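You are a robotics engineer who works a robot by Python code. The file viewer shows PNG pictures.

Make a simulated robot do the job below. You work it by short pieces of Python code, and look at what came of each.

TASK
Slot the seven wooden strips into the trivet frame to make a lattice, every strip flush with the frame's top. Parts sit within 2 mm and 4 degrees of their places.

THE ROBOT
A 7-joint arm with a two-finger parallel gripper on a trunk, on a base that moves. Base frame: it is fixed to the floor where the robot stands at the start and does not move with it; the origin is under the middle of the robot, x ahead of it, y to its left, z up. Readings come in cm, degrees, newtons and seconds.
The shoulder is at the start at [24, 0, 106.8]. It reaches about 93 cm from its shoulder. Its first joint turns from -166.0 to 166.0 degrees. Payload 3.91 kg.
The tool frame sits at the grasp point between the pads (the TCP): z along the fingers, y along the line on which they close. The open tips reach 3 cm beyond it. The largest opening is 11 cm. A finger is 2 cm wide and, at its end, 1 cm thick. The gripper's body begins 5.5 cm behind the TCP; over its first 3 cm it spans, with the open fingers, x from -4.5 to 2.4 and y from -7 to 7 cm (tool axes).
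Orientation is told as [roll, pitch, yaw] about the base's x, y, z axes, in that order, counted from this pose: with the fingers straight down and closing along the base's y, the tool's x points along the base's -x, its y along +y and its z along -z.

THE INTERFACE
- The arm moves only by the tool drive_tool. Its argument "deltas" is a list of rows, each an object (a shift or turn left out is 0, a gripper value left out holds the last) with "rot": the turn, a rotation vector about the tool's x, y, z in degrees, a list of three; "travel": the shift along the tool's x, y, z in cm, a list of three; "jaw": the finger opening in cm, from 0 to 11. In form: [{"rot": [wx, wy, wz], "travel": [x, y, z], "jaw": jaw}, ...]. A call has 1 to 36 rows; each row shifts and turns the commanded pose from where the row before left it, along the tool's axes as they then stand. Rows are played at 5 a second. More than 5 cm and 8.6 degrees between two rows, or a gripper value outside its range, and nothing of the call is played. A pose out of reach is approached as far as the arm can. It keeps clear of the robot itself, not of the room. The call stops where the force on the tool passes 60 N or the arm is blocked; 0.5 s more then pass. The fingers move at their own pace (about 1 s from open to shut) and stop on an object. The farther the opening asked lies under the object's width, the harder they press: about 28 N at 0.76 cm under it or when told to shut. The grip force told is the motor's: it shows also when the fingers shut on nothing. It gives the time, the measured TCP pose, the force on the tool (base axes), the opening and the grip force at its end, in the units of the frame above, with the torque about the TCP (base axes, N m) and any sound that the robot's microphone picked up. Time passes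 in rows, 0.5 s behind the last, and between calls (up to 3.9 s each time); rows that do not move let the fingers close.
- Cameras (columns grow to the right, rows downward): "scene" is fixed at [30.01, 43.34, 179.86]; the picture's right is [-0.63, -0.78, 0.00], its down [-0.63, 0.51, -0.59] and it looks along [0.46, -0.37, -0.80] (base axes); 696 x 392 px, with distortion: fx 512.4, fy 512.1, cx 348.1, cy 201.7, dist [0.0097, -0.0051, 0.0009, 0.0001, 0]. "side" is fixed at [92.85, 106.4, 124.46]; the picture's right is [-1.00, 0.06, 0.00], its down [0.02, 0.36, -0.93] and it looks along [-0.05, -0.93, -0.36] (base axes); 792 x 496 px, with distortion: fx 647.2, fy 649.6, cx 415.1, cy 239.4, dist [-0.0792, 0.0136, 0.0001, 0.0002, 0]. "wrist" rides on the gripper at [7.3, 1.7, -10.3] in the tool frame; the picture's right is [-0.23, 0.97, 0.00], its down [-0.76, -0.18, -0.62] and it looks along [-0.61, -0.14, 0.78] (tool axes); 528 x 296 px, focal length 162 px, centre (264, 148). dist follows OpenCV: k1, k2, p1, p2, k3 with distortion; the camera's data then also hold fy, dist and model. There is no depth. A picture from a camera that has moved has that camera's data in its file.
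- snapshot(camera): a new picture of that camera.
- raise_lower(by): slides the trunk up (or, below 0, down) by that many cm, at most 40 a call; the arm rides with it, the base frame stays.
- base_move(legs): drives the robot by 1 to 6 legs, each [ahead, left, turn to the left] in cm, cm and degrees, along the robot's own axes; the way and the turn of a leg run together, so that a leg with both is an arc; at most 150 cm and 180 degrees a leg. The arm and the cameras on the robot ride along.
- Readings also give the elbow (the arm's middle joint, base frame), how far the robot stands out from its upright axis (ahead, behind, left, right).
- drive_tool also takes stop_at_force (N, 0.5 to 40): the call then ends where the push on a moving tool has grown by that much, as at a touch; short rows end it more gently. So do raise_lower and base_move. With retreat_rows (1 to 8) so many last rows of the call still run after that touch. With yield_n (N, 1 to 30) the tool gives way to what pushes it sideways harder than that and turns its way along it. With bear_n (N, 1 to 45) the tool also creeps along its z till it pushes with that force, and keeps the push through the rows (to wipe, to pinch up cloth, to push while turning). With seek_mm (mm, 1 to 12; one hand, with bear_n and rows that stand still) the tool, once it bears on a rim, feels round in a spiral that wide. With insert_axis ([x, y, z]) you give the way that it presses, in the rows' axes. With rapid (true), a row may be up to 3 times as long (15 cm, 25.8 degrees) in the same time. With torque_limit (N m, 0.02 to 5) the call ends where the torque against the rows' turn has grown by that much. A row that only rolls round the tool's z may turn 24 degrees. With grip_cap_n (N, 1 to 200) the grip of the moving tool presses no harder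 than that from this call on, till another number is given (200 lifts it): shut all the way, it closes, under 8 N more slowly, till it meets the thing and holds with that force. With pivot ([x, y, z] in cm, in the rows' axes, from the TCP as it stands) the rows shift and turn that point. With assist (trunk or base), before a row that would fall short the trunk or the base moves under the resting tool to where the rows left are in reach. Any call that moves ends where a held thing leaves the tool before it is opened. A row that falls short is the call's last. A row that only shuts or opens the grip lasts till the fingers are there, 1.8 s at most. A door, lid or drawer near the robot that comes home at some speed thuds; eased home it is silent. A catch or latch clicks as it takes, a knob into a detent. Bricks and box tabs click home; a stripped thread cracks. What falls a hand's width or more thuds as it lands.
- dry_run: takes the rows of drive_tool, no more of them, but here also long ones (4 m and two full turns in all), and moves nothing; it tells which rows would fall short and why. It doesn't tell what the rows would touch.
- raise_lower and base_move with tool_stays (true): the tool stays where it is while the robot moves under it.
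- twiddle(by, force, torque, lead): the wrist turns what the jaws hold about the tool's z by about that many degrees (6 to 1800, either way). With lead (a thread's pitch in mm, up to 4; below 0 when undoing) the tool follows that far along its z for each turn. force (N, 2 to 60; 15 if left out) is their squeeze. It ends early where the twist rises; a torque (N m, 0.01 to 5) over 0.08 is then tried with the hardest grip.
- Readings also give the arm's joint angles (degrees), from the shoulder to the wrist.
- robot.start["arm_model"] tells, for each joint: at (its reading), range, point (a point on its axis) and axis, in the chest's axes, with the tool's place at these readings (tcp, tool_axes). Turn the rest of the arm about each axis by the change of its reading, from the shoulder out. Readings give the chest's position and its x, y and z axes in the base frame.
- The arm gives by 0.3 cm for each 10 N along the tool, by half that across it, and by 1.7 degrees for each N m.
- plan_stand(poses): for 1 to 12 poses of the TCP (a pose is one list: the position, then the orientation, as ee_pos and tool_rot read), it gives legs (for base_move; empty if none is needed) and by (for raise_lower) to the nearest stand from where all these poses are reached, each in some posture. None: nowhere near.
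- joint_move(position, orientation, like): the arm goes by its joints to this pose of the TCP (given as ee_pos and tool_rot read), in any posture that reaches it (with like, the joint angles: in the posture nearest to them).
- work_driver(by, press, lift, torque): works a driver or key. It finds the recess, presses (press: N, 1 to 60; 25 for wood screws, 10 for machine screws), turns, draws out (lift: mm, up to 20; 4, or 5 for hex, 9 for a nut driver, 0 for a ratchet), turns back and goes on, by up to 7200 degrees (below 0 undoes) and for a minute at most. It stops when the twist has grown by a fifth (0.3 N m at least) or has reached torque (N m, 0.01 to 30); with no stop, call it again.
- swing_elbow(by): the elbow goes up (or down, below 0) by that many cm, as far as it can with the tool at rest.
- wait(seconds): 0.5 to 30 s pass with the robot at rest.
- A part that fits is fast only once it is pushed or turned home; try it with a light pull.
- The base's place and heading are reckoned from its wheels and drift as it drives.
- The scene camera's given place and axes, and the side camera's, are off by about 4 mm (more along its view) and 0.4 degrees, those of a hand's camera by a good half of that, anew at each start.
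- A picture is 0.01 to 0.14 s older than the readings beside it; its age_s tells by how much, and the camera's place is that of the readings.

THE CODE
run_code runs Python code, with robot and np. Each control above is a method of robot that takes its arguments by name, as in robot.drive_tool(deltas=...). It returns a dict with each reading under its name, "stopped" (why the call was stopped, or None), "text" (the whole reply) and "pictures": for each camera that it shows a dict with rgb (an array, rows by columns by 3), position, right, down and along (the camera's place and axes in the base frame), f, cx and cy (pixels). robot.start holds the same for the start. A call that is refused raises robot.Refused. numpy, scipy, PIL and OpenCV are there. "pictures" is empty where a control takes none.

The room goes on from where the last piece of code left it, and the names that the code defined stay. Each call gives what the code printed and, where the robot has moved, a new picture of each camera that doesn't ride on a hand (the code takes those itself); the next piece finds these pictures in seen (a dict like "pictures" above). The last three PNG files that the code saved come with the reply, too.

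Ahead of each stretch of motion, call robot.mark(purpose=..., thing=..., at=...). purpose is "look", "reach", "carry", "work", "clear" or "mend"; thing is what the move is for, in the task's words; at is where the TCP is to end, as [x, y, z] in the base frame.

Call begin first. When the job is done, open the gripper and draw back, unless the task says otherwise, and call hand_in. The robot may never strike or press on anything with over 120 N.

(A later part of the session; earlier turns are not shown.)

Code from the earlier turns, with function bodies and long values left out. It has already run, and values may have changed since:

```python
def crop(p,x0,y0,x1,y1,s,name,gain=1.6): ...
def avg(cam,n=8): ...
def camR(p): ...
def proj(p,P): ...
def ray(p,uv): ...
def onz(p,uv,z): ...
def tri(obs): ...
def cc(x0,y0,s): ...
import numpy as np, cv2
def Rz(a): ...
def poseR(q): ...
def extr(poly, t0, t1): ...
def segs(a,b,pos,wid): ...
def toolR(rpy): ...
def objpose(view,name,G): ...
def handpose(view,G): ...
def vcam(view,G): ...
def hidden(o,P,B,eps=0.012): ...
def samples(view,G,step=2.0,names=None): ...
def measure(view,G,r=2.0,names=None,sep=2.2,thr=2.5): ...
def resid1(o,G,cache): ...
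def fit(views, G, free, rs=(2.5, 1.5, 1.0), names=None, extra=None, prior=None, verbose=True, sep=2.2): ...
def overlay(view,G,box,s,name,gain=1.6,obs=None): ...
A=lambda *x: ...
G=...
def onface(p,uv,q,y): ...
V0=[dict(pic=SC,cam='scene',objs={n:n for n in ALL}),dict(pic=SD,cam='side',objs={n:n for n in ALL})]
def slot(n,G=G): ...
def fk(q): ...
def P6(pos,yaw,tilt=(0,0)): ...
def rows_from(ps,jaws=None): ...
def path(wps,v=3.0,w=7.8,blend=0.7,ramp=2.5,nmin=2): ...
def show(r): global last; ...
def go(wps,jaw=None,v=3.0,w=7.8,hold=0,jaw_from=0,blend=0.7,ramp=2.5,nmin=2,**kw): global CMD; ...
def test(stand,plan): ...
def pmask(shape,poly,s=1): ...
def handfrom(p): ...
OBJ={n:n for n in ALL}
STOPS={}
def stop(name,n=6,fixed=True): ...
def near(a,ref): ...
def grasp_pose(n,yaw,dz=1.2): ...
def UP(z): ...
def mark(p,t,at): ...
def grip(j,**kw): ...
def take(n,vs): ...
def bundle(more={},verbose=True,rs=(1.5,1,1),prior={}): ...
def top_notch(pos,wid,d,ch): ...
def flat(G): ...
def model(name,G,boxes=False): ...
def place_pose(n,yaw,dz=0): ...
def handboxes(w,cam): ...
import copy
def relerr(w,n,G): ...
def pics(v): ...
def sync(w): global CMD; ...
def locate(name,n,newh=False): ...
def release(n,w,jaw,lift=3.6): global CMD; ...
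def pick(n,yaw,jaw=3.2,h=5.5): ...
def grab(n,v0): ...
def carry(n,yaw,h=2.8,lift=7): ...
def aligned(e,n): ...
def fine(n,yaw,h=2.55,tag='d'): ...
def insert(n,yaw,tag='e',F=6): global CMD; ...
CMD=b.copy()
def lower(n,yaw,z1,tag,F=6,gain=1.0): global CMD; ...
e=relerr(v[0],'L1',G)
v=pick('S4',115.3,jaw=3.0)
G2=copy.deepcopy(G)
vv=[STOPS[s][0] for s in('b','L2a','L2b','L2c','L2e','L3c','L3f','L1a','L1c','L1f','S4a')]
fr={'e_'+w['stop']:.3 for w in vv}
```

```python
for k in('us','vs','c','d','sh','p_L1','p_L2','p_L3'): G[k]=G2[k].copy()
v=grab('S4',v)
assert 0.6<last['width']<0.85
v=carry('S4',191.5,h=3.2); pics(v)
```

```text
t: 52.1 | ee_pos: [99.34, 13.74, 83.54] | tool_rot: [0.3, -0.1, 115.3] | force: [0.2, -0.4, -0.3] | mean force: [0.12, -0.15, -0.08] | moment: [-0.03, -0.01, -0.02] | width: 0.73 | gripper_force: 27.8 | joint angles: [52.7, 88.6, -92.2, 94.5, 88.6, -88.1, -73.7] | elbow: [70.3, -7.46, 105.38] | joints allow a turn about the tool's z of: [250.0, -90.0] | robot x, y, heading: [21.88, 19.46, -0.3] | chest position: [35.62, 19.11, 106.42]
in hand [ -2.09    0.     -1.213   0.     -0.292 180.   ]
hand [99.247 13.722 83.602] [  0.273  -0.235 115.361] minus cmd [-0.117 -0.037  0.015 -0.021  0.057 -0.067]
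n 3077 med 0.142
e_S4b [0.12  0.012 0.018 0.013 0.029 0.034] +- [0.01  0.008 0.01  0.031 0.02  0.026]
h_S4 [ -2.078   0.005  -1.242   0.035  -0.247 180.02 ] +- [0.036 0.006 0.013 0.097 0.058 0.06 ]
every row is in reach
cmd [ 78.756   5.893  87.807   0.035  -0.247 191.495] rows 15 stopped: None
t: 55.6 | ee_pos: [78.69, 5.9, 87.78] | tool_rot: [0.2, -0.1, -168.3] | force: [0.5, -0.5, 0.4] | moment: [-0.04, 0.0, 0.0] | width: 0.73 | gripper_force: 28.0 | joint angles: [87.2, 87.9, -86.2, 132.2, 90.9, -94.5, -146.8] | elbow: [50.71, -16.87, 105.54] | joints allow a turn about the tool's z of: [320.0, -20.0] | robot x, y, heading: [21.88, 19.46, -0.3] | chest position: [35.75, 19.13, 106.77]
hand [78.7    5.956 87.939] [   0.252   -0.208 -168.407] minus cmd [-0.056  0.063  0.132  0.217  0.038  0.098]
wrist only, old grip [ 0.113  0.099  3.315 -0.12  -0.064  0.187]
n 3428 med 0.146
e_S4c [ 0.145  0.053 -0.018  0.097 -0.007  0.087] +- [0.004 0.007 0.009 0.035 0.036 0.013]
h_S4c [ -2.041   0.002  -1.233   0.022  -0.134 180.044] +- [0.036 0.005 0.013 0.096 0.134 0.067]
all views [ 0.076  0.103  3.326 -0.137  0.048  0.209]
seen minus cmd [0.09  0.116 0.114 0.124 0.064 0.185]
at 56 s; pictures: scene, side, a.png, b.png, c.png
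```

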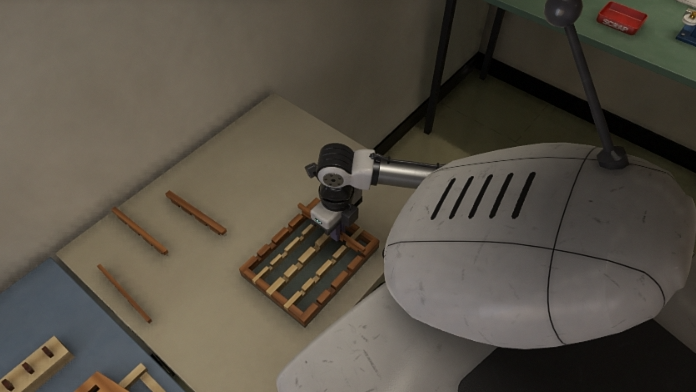

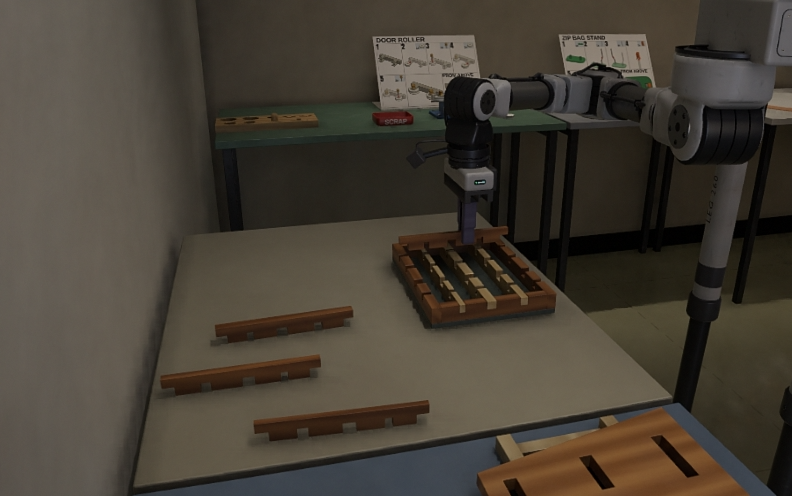

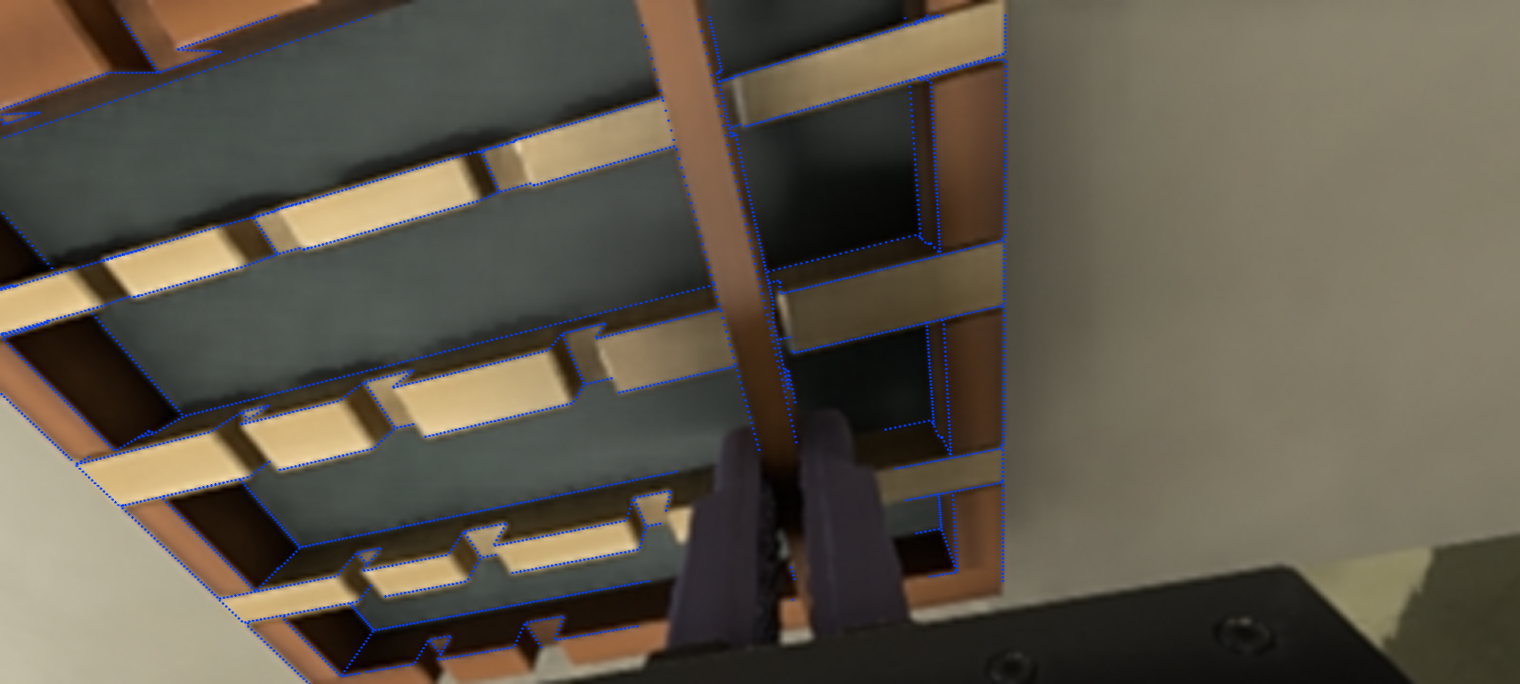

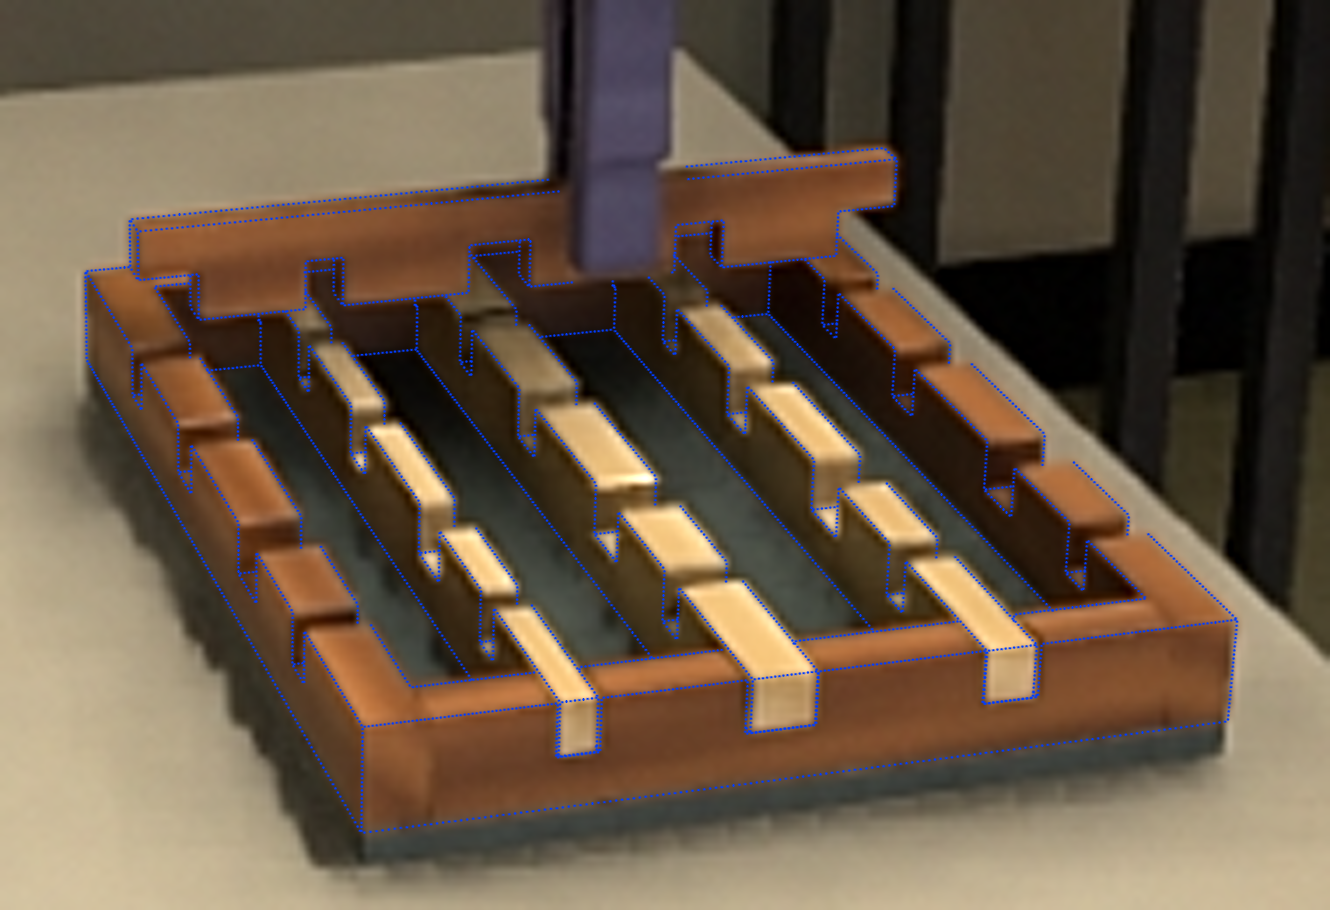

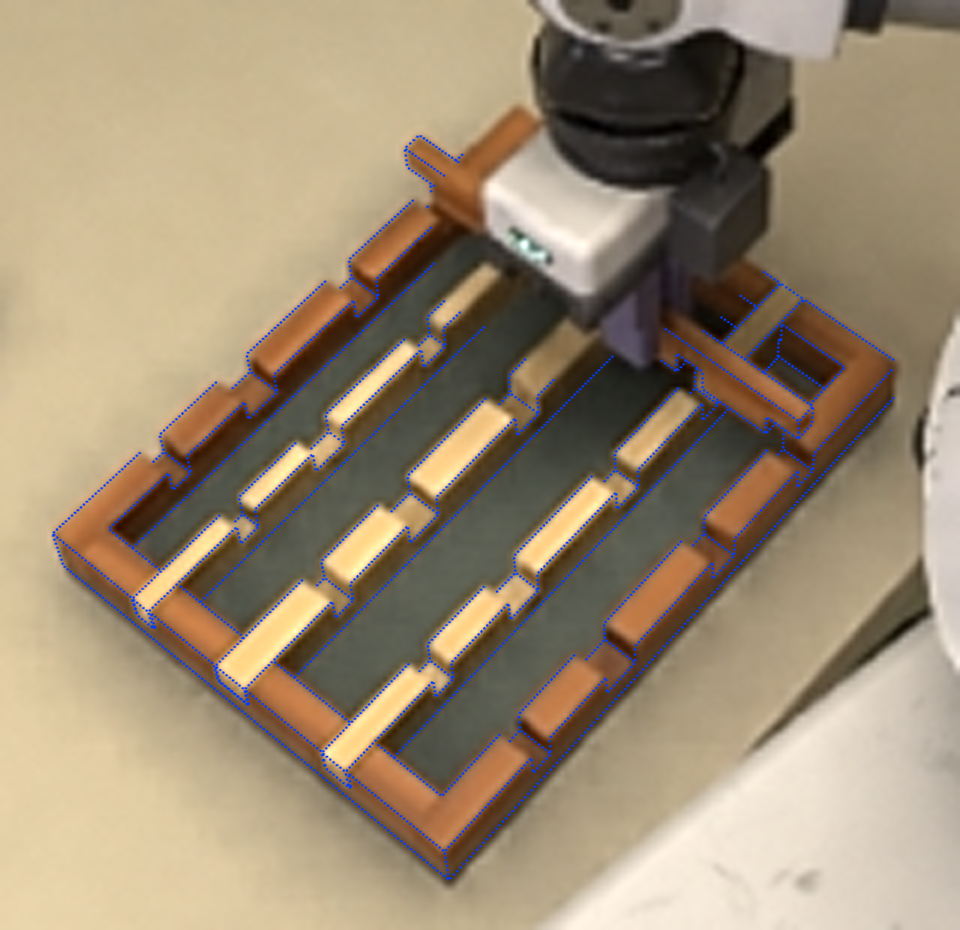

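```python
import scipy.sparse as sps
from scipy.sparse.linalg import spsolve
def cast(o,D,R,t,B):
    ol=(o-t)@R; d=(D@R).astype(np.float32); d[np.abs(d)<1e-9]=1e-9; best=np.full(len(d),1e9,np.float32); face=np.zeros(len(d),int); inv=1/d
    for b in B:
        t0=(b[:3]-ol).astype(np.float32)*inv; t1=(b[3:]-ol).astype(np.float32)*inv; lo=np.minimum(t0,t1); hi=np.maximum(t0,t1)
        tn=np.maximum(np.maximum(lo[:,0],lo[:,1]),lo[:,2]); m=(tn<np.minimum(np.minimum(hi[:,0],hi[:,1]),hi[:,2]))&(tn<best)
        best[m]=tn[m]; face[m]=lo[m].argmax(1)
    return best,face
def photo(w,n,ax=0,SS=5,shifts=np.linspace(-.12,.12,7),sig=.5):
    p=vcam(w,G); o=p['position']; R,t=objpose(w,n,G); uv=proj(p,model(n,G).reshape(-1,3)@R.T+t)
    x0,y0=np.floor(uv.min(0)-5).astype(int); x1,y1=np.ceil(uv.max(0)+5).astype(int); Wd,Hh=x1-x0,y1-y0
    X,Y=np.meshgrid(x0+(np.arange(Wd*SS)+.5)/SS,y0+(np.arange(Hh*SS)+.5)/SS); rg=np.random.default_rng(0)
    D=ray(p,np.c_[X.ravel(),Y.ravel()]+rg.uniform(-.5,.5,(X.size,2))/SS)
    z=np.full(len(D),1e8); lab=np.zeros(len(D),int)
    for i,m in enumerate(w['objs']):
        if m==n: continue
        b,f=cast(o,D,*objpose(w,m,G),model(m,G,True)); k=b<z; z[k]=b[k]; lab[k]=4+3*i+f[k]
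    hb,_=cast(o,D,*handpose(w,G),handboxes(w['width'],w['cam'])); B=model(n,G,True); b,f=cast(o,D,R,t,B)
    dn=lambda a: cv2.resize(cv2.GaussianBlur(a.reshape(X.shape).astype(np.float32),(0,0),sig*SS),(Wd,Hh),interpolation=cv2.INTER_AREA)
    use=(cv2.dilate((dn(b<z)>.1).astype(np.uint8),np.ones((5,5),np.uint8))>0)&(dn(hb<np.minimum(z,b))<.03)
    im=w['pic']['rgb'][y0:y1,x0:x1][use].astype(float); yy,xx=np.nonzero(use); C=10; nx=Wd//C+2; ny=Hh//C+2; cost=[]
    for s in shifts:
        b,f=cast(o,D,R,t+R[:,ax]*s,B); l=np.where(b<z,1+f,lab); I=[];J=[];Vv=[]
        for k in np.unique(l):
            c=dn(l==k)[use]; ii=np.nonzero(c>1e-3)[0]
            for dx in(0,1):
                for dy in(0,1):
                    fx=xx[ii]%C/C; fy=yy[ii]%C/C; I.append(ii); J.append((k*ny+yy[ii]//C+dy)*nx+xx[ii]//C+dx); Vv.append(c[ii]*(fx if dx else 1-fx)*(fy if dy else 1-fy))
            I.append(ii); J.append(np.full(len(ii),30*nx*ny+k)); Vv.append(c[ii]*10)
        M=sps.csr_matrix((np.concatenate(Vv),(np.concatenate(I),np.concatenate(J))),shape=(len(im),30*nx*ny+30))
        x=spsolve((M.T@M+.03*sps.eye(M.shape[1])).tocsc(),M.T@im); cost.append((((M@x-im)**2).sum()+.03*(x**2).sum())/im.size)
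    cost=np.array(cost); j=np.clip(cost.argmin(),2,len(cost)-3); a=np.polyfit(shifts[j-2:j+3],cost[j-2:j+3],2); return -a[1]/2/a[0],cost
for s in('S4b','S4c'):
    for w in STOPS[s][1:]:
        d,c=photo(w,'S4'); print(s,w['cam'],round(d,3),c,'-> hx',G[w['objs']['S4']][0]-d)
```

```text
S4b scene -0.01 [17.847 15.521 14.26  13.759 14.671 16.86  20.196] -> hx -2.067175084043791
S4b side -0.022 [10.904 10.063  9.796  9.822 10.177 11.118 12.134] -> hx -2.055263812576942
S4c scene -0.027 [20.89  20.03  19.554 19.713 20.247 21.096 22.194] -> hx -2.0138858233069534
S4c side -0.018 [15.562 14.375 13.686 13.589 14.281 15.621 17.322] -> hx -2.022942203085599
at 56 s; pictures: none, as the robot has not moved
```

```python
def fixx(v,n):
    d1,_=photo(v[1],n); d2,_=photo(v[2],n); d=np.clip(.3*d1+.7*d2,-.12,.12); h=G[OBJ[n]]; h[:3]+=poseR(h)[:,0]*d
    print('photo scene/side',round(d1,3),round(d2,3),'-> h',h,'err',relerr(v[0],n,G))
_slot0=slot
def slot(n,G=G):
    R,t=_slot0(n,G); return (R,t+R@A(.01,.01,0)) if n[0]=='S' else (R,t)
fixx(v,'S4')
v=fine('S4',191.5); fixx(v,'S4')
e=relerr(v[0],'S4',G)
if abs(e[0])<.07 and abs(e[1])<.08:
    v=lower('S4',191.5,1.42,'e',F=3,gain=.8); fixx(v,'S4')
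pics(v)
```

```text
photo scene/side -0.027 -0.018 -> h [ -2.02    0.002  -1.233   0.022  -0.134 180.044] err [ 0.045  0.093  3.326 -0.137  0.048  0.209]
cmd [ 78.818   5.913  87.143   0.022  -0.134 191.471] rows 2 stopped: None
t: 56.5 | ee_pos: [78.65, 5.96, 87.21] | tool_rot: [0.2, -0.1, -168.4] | force: [0.2, 1.0, -0.4] | moment: [0.01, -0.01, -0.02] | width: 0.73 | gripper_force: 27.5 | joint angles: [87.5, 87.3, -87.3, 132.4, 89.6, -94.1, -147.0] | elbow: [50.38, -16.47, 105.29] | joints allow a turn about the tool's z of: [320.0, -20.0] | robot x, y, heading: [21.88, 19.46, -0.3] | chest position: [35.74, 19.13, 106.77]
hand [78.6    5.927 87.189] [   0.164   -0.189 -168.286] minus cmd [-0.218  0.013  0.046  0.142 -0.055  0.242]
wrist only, old grip [-0.067 -0.02   2.535 -0.146  0.04   0.14 ]
n 3411 med 0.139
e_S4d [ 0.158 -0.048 -0.058 -0.005 -0.021 -0.099] +- [0.003 0.006 0.008 0.033 0.034 0.012]
h_S4d [ -2.015   0.006  -1.207  -0.008  -0.19  180.054] +- [0.035 0.005 0.012 0.095 0.12  0.067]
all views [-0.072 -0.024  2.563 -0.181 -0.02   0.154]
seen minus cmd [-0.06  -0.035 -0.012  0.152 -0.035  0.143]
photo scene/side -0.028 0.041 -> h [ -2.035   0.006  -1.207  -0.008  -0.19  180.054] err [-0.052 -0.024  2.563 -0.181 -0.02   0.154]
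stopped: None
t: 57.8 | ee_pos: [78.83, 5.93, 85.88] | tool_rot: [0.3, -0.1, -168.9] | force: [-0.4, 0.3, -0.3] | moment: [0.0, 0.04, 0.01] | width: 0.73 | gripper_force: 28.4 | joint angles: [87.5, 86.4, -89.1, 132.2, 87.8, -93.4, -146.6] | elbow: [50.63, -16.74, 104.39] | joints allow a turn about the tool's z of: [320.0, -20.0] | robot x, y, heading: [21.88, 19.46, -0.3] | chest position: [35.74, 19.13, 106.77]
hand [78.763  5.907 86.045] [   0.208   -0.246 -168.973] minus cmd [-0.031 -0.     0.056  0.18  -0.061 -0.465]
wrist only, old grip [ 0.043 -0.033  1.332 -0.177 -0.014 -0.332]
n 3428 med 0.14
e_S4e [ 0.086 -0.001 -0.144  0.048 -0.061  0.103] +- [0.003 0.005 0.007 0.029 0.032 0.012]
h_S4e [ -2.042   0.008  -1.205  -0.079  -0.013 180.078] +- [0.043 0.005 0.014 0.089 0.13  0.061]
all views [ 0.05  -0.035  1.334 -0.252  0.165 -0.307]
seen minus cmd [ 0.055 -0.001 -0.088  0.145  0.008 -0.361]
photo scene/side -0.024 -0.026 -> h [ -2.016   0.008  -1.205  -0.079  -0.013 180.078] err [ 0.024 -0.035  1.334 -0.252  0.165 -0.307]
at 58 s; pictures: scene, side, a.png, b.png, c.png
```

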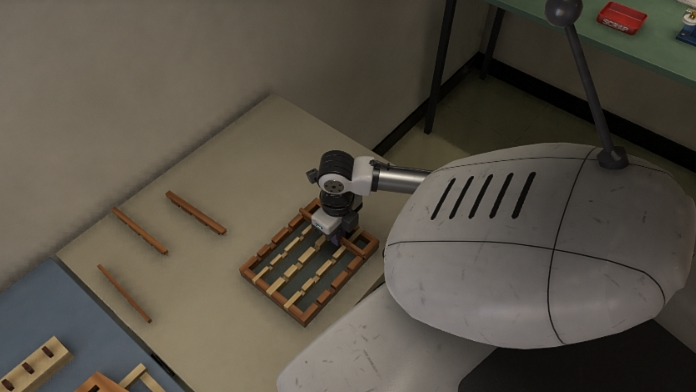

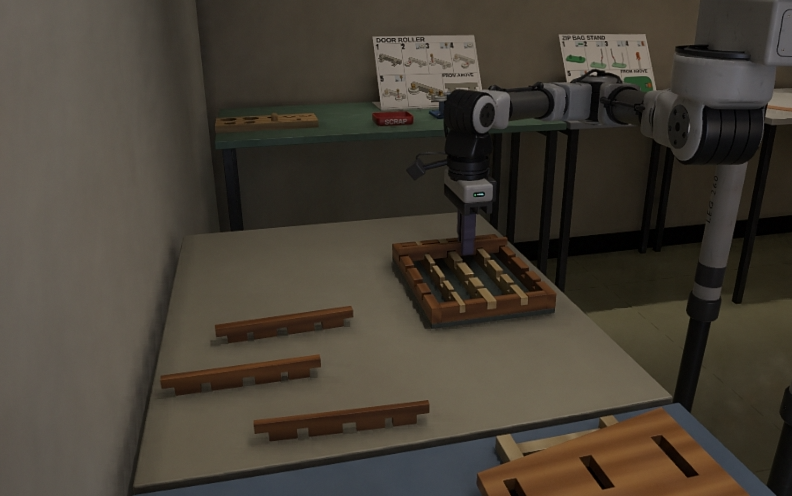

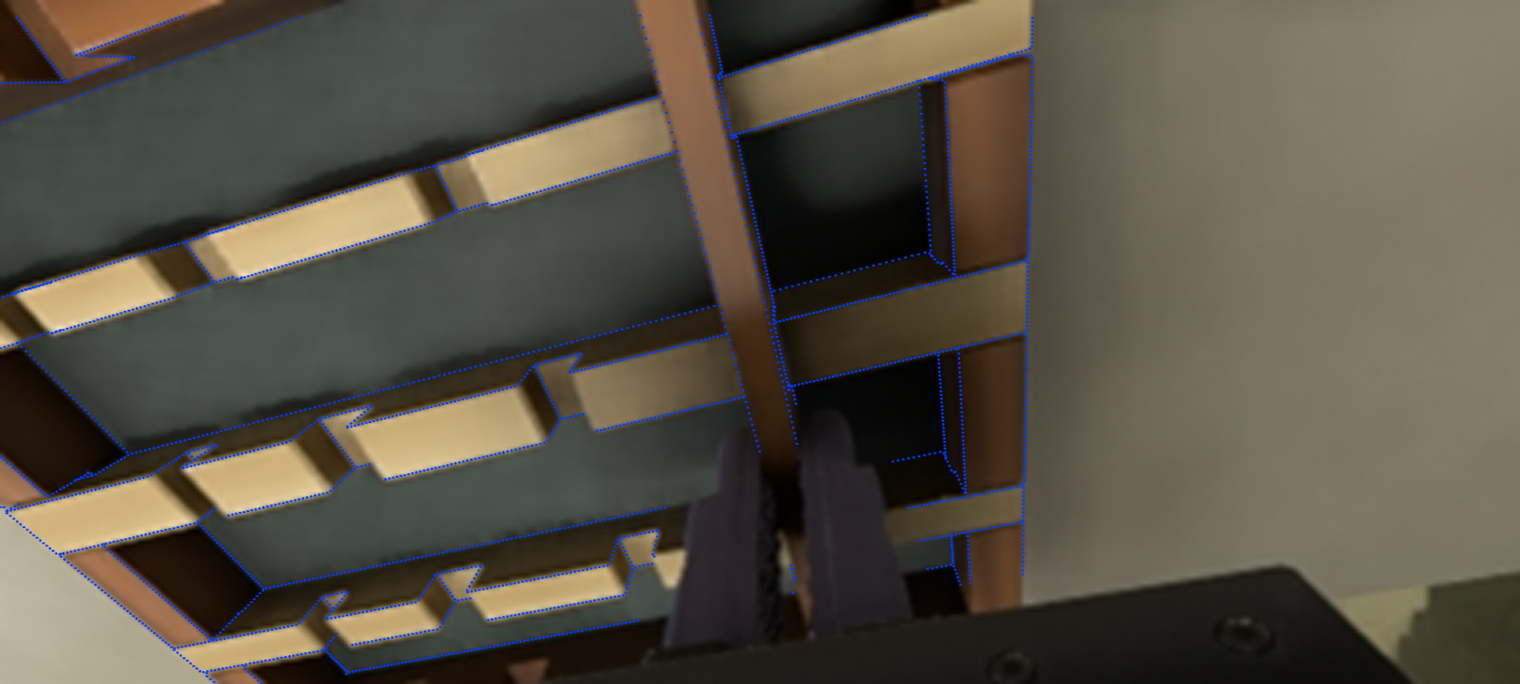

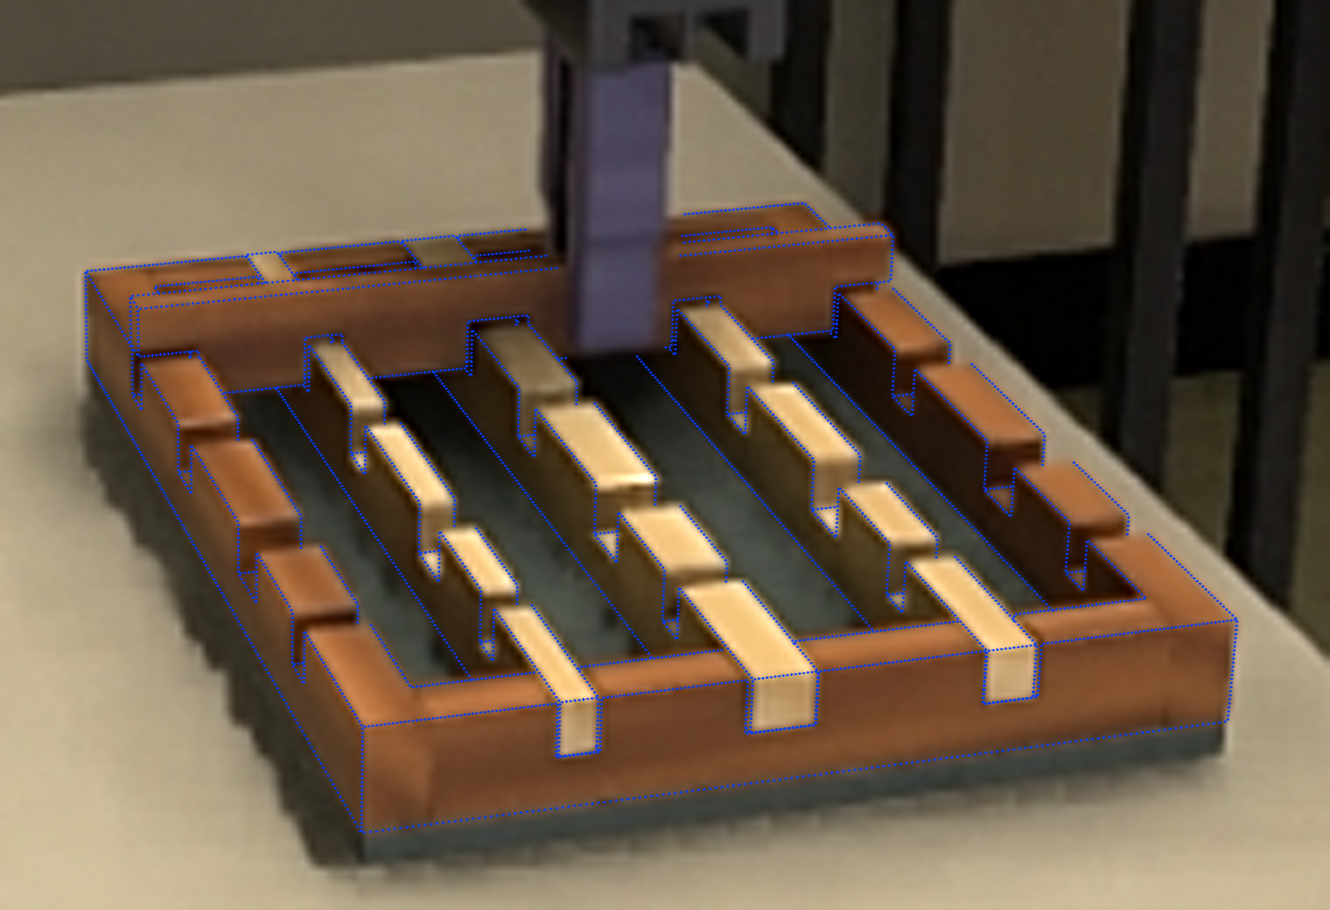

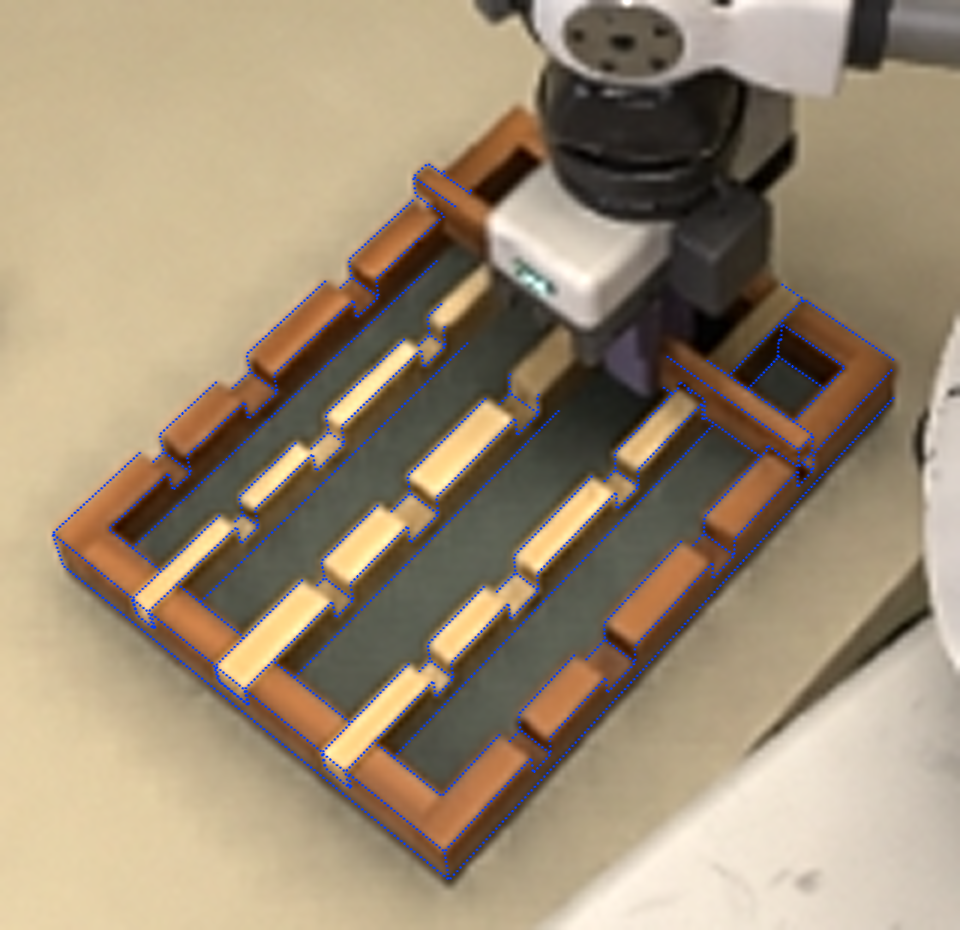

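```python
v=lower('S4',191.5,-.3,'f',F=8,gain=.75)
pics(v)
```

```text
stopped: stopped in row 7: the force on the tool changed by as much as was asked; the commanded pose now lies on the row's line, as far along as the tool got
t: 60.1 | ee_pos: [78.72, 5.9, 84.56] | tool_rot: [-0.3, -0.2, -168.9] | force: [-0.2, -0.1, 0.1] | moment: [-0.05, 0.03, 0.04] | width: 0.73 | gripper_force: 28.0 | joint angles: [87.8, 85.8, -91.0, 131.9, 86.6, -91.9, -147.2] | elbow: [50.72, -16.44, 103.93] | joints allow a turn about the tool's z of: [320.0, -20.0] | robot x, y, heading: [21.88, 19.46, -0.3] | chest position: [35.74, 19.13, 106.74] | stopped in row 7: the force on the tool changed by as much as was asked; the commanded pose now lies on the row's line, as far along as the tool got
hand [78.747  5.868 84.747] [  -0.462   -0.261 -168.848] minus cmd [-0.079 -0.048  0.486 -0.446 -0.207 -0.208]
wrist only, old grip [ 0.041  0.001  0.076  0.281  0.388 -0.128]
n 3506 med 0.144
e_S4f [ 0.119  0.061 -0.098 -0.126  0.115  0.156] +- [0.002 0.004 0.006 0.025 0.03  0.011]
h_S4f [ -2.     -0.002  -1.255  -0.09   -0.324 180.063] +- [0.041 0.005 0.012 0.096 0.123 0.063]
all views [ 0.025  0.013  0.025  0.27   0.074 -0.146]
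seen minus cmd [ 0.04   0.013  0.388 -0.344 -0.344 -0.052]
at 60 s; pictures: scene, side, a.png, b.png, c.png
```

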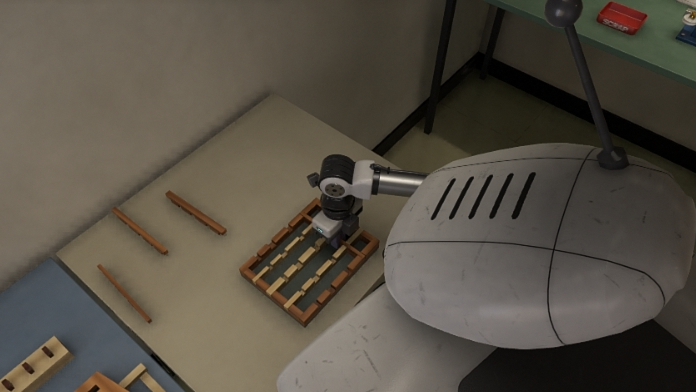

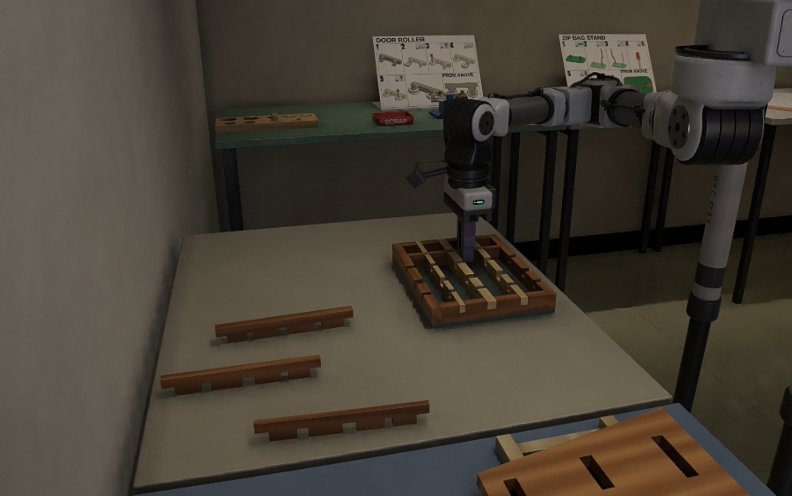

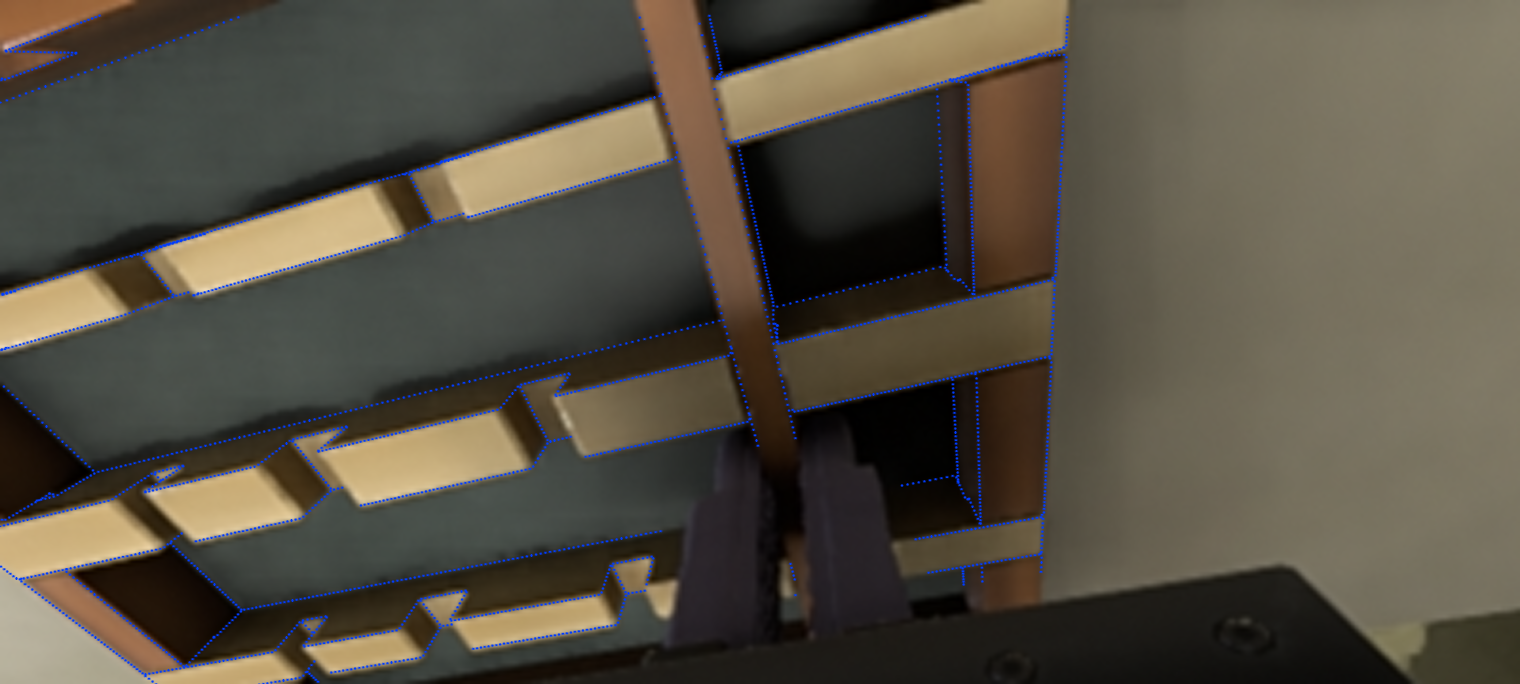

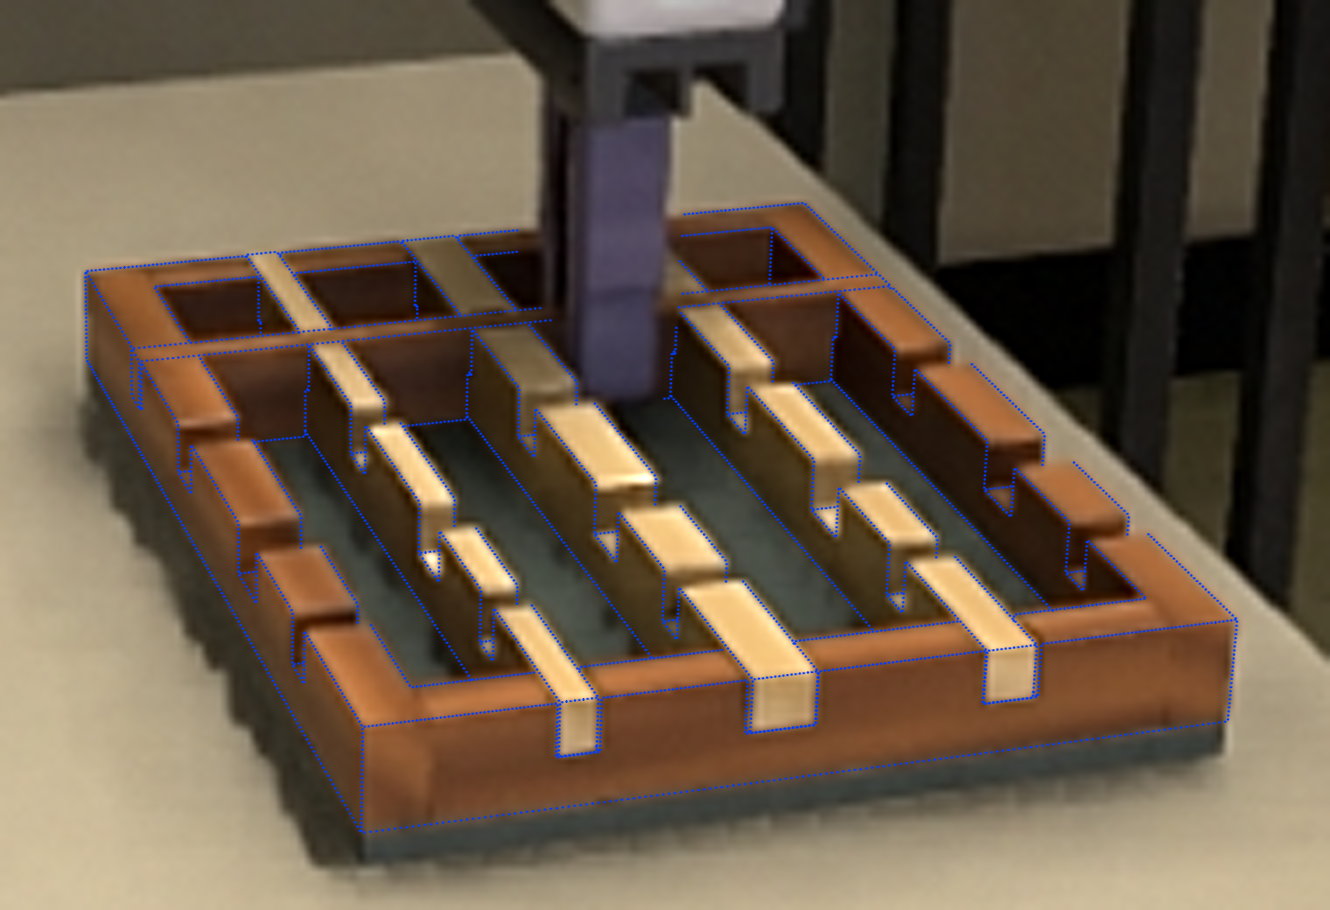

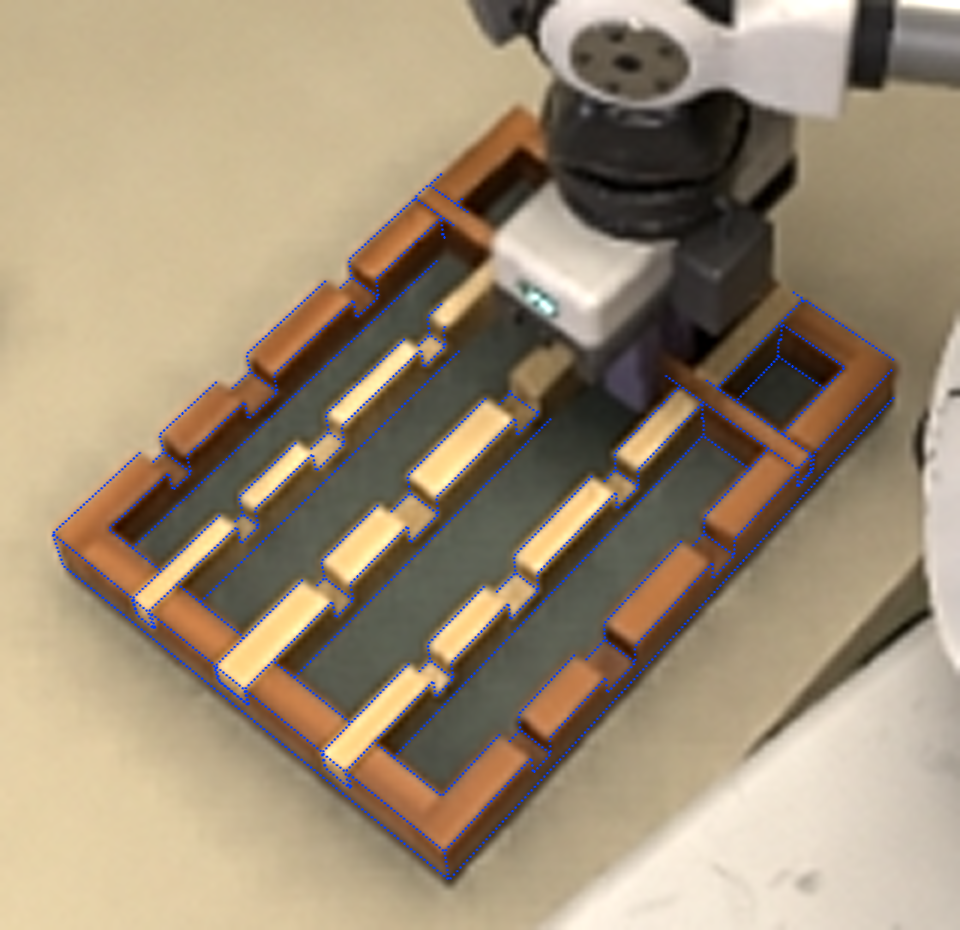

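```python
release('S4',v[0],2.3)
v=pick('S1',188.4,jaw=3.0)
overlay(v[0],G,(60,0,460,180),3.8,'a.png',1.2)
```

```text
stopped None
t: 61.9 | ee_pos: [78.76, 6.05, 88.21] | tool_rot: [-0.3, -0.2, -168.9] | force: [0.1, 0.3, -0.4] | moment: [0.05, 0.01, 0.02] | width: 2.32 | gripper_force: 0.0 | joint angles: [87.4, 87.8, -85.7, 132.0, 91.6, -94.5, -146.8] | elbow: [50.67, -16.54, 105.79] | joints allow a turn about the tool's z of: [320.0, -20.0] | robot x, y, heading: [21.88, 19.46, -0.3] | chest position: [35.73, 19.12, 106.75]
every row is in reach
cmd [ 99.222  48.806  83.71    0.      0.    188.419] rows 21 stopped: None
t: 66.4 | ee_pos: [98.99, 48.97, 83.85] | tool_rot: [0.2, 0.2, -171.4] | force: [-0.3, 0.5, 0.5] | moment: [0.0, 0.01, -0.06] | width: 3.01 | gripper_force: 0.0 | joint angles: [8.5, 88.8, -91.8, 75.9, 88.9, -87.9, -121.3] | elbow: [81.71, 17.03, 105.38] | joints allow a turn about the tool's z of: [290.0, -50.0] | robot x, y, heading: [21.88, 19.46, -0.3] | chest position: [35.79, 19.09, 106.36]
hand [98.976 49.005 83.855] [   0.083    0.255 -171.43 ] minus cmd [-0.246  0.199  0.145  0.083  0.255  0.152]
seen minus cmd [-0.066  0.129  0.136  0.038  0.154  0.183]
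strip in hand frame [ 1.908  0.131 -1.481]
at 66 s; pictures: scene, side, a.png
```

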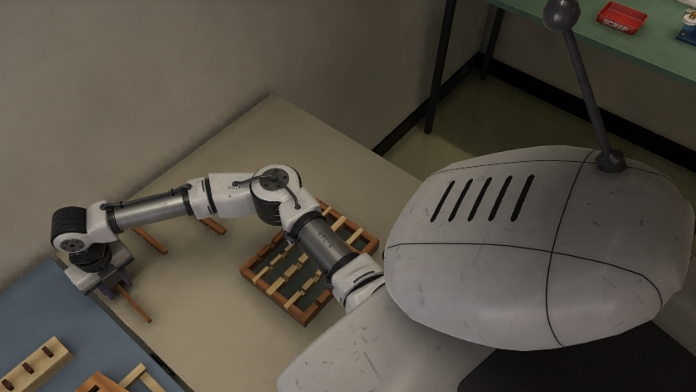

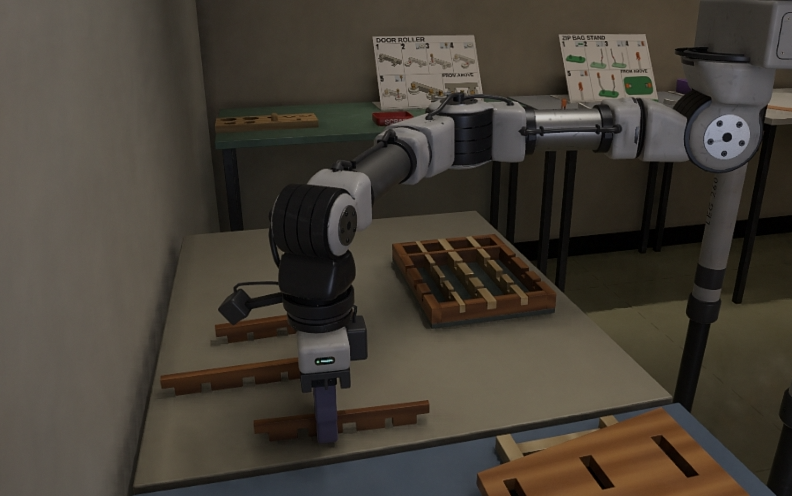

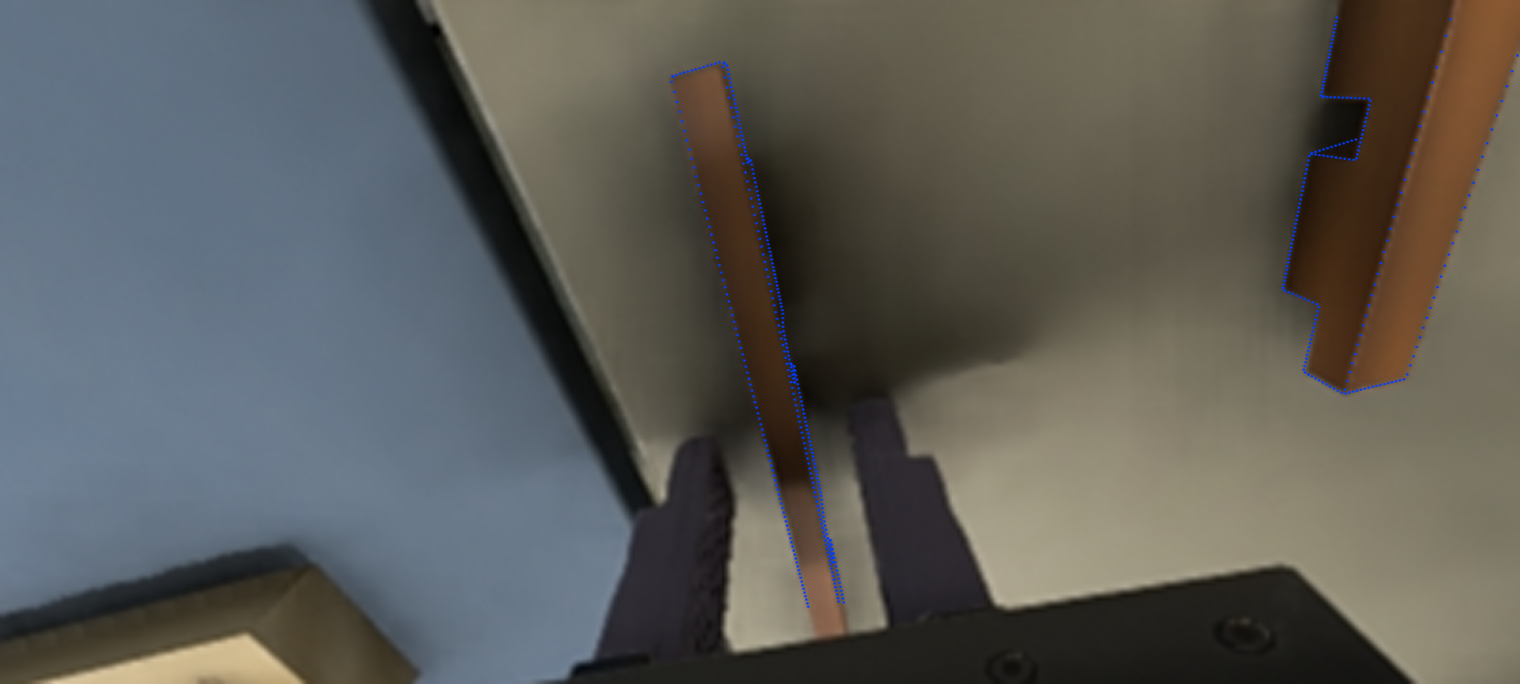

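```python
v=grab('S1',v)
assert 0.6<last['width']<0.85
v=carry('S1',11.5,h=3.2); fixx(v,'S1'); pics(v)
```

```text
t: 67.2 | ee_pos: [98.99, 48.96, 83.86] | tool_rot: [0.1, 0.2, -171.4] | force: [-0.6, 0.5, 1.0] | mean force: [0.23, 0.26, 0.27] | moment: [-0.03, -0.01, -0.01] | width: 0.71 | gripper_force: 28.2 | joint angles: [8.5, 88.8, -91.7, 76.0, 88.9, -88.0, -121.3] | elbow: [81.71, 17.03, 105.38] | joints allow a turn about the tool's z of: [290.0, -50.0] | robot x, y, heading: [21.88, 19.46, -0.3] | chest position: [35.79, 19.1, 106.36]
in hand [ 1.908  0.    -1.481  0.    -0.155  0.   ]
hand [98.976 48.996 83.855] [   0.074    0.258 -171.426] minus cmd [-0.18   0.061  0.009  0.036  0.104 -0.028]
n 2262 med 0.134
e_S1b [ 0.18  -0.074 -0.011  0.024  0.106  0.029] +- [0.009 0.01  0.014 0.032 0.035 0.021]
h_S1 [ 1.915  0.006 -1.476  0.047 -0.162  0.04 ] +- [0.01  0.007 0.012 0.093 0.052 0.055]
every row is in reach
cmd [76.027 20.143 88.036 -0.047  0.162 11.475] rows 27 stopped: None
t: 73.1 | ee_pos: [75.82, 20.16, 87.82] | tool_rot: [0.0, 0.2, 11.6] | force: [0.6, 0.8, -1.0] | moment: [0.01, 0.01, 0.01] | width: 0.71 | gripper_force: 28.2 | joint angles: [68.9, 95.9, -88.7, 141.9, 94.7, -86.2, 61.3] | elbow: [61.65, -13.21, 110.63] | joints allow a turn about the tool's z of: [110.0, -230.0] | robot x, y, heading: [21.88, 19.46, -0.3] | chest position: [35.67, 19.15, 106.61]
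hand [75.705 20.05  87.87 ] [-0.165 -0.038 11.488] minus cmd [-0.322 -0.093 -0.167 -0.117 -0.2    0.013]
wrist only, old grip [-0.261  0.063  3.037 -0.02  -0.199 -0.122]
n 2834 med 0.142
e_S1c [ 0.048  0.103  0.004  0.117  0.022 -0.133] +- [0.005 0.006 0.01  0.037 0.046 0.013]
h_S1c [ 1.913  0.012 -1.401  0.09  -0.178  0.005] +- [0.008 0.009 0.015 0.094 0.105 0.077]
all views [-0.264  0.067  3.118  0.045 -0.218 -0.155]
seen minus cmd [-0.274  0.01  -0.163  0.002 -0.202 -0.12 ]
photo scene/side 0.036 0.008 -> h [ 1.93   0.012 -1.401  0.09  -0.178  0.005] err [-0.247  0.067  3.118  0.045 -0.218 -0.155]
at 73 s; pictures: scene, side, a.png, b.png, c.png
```

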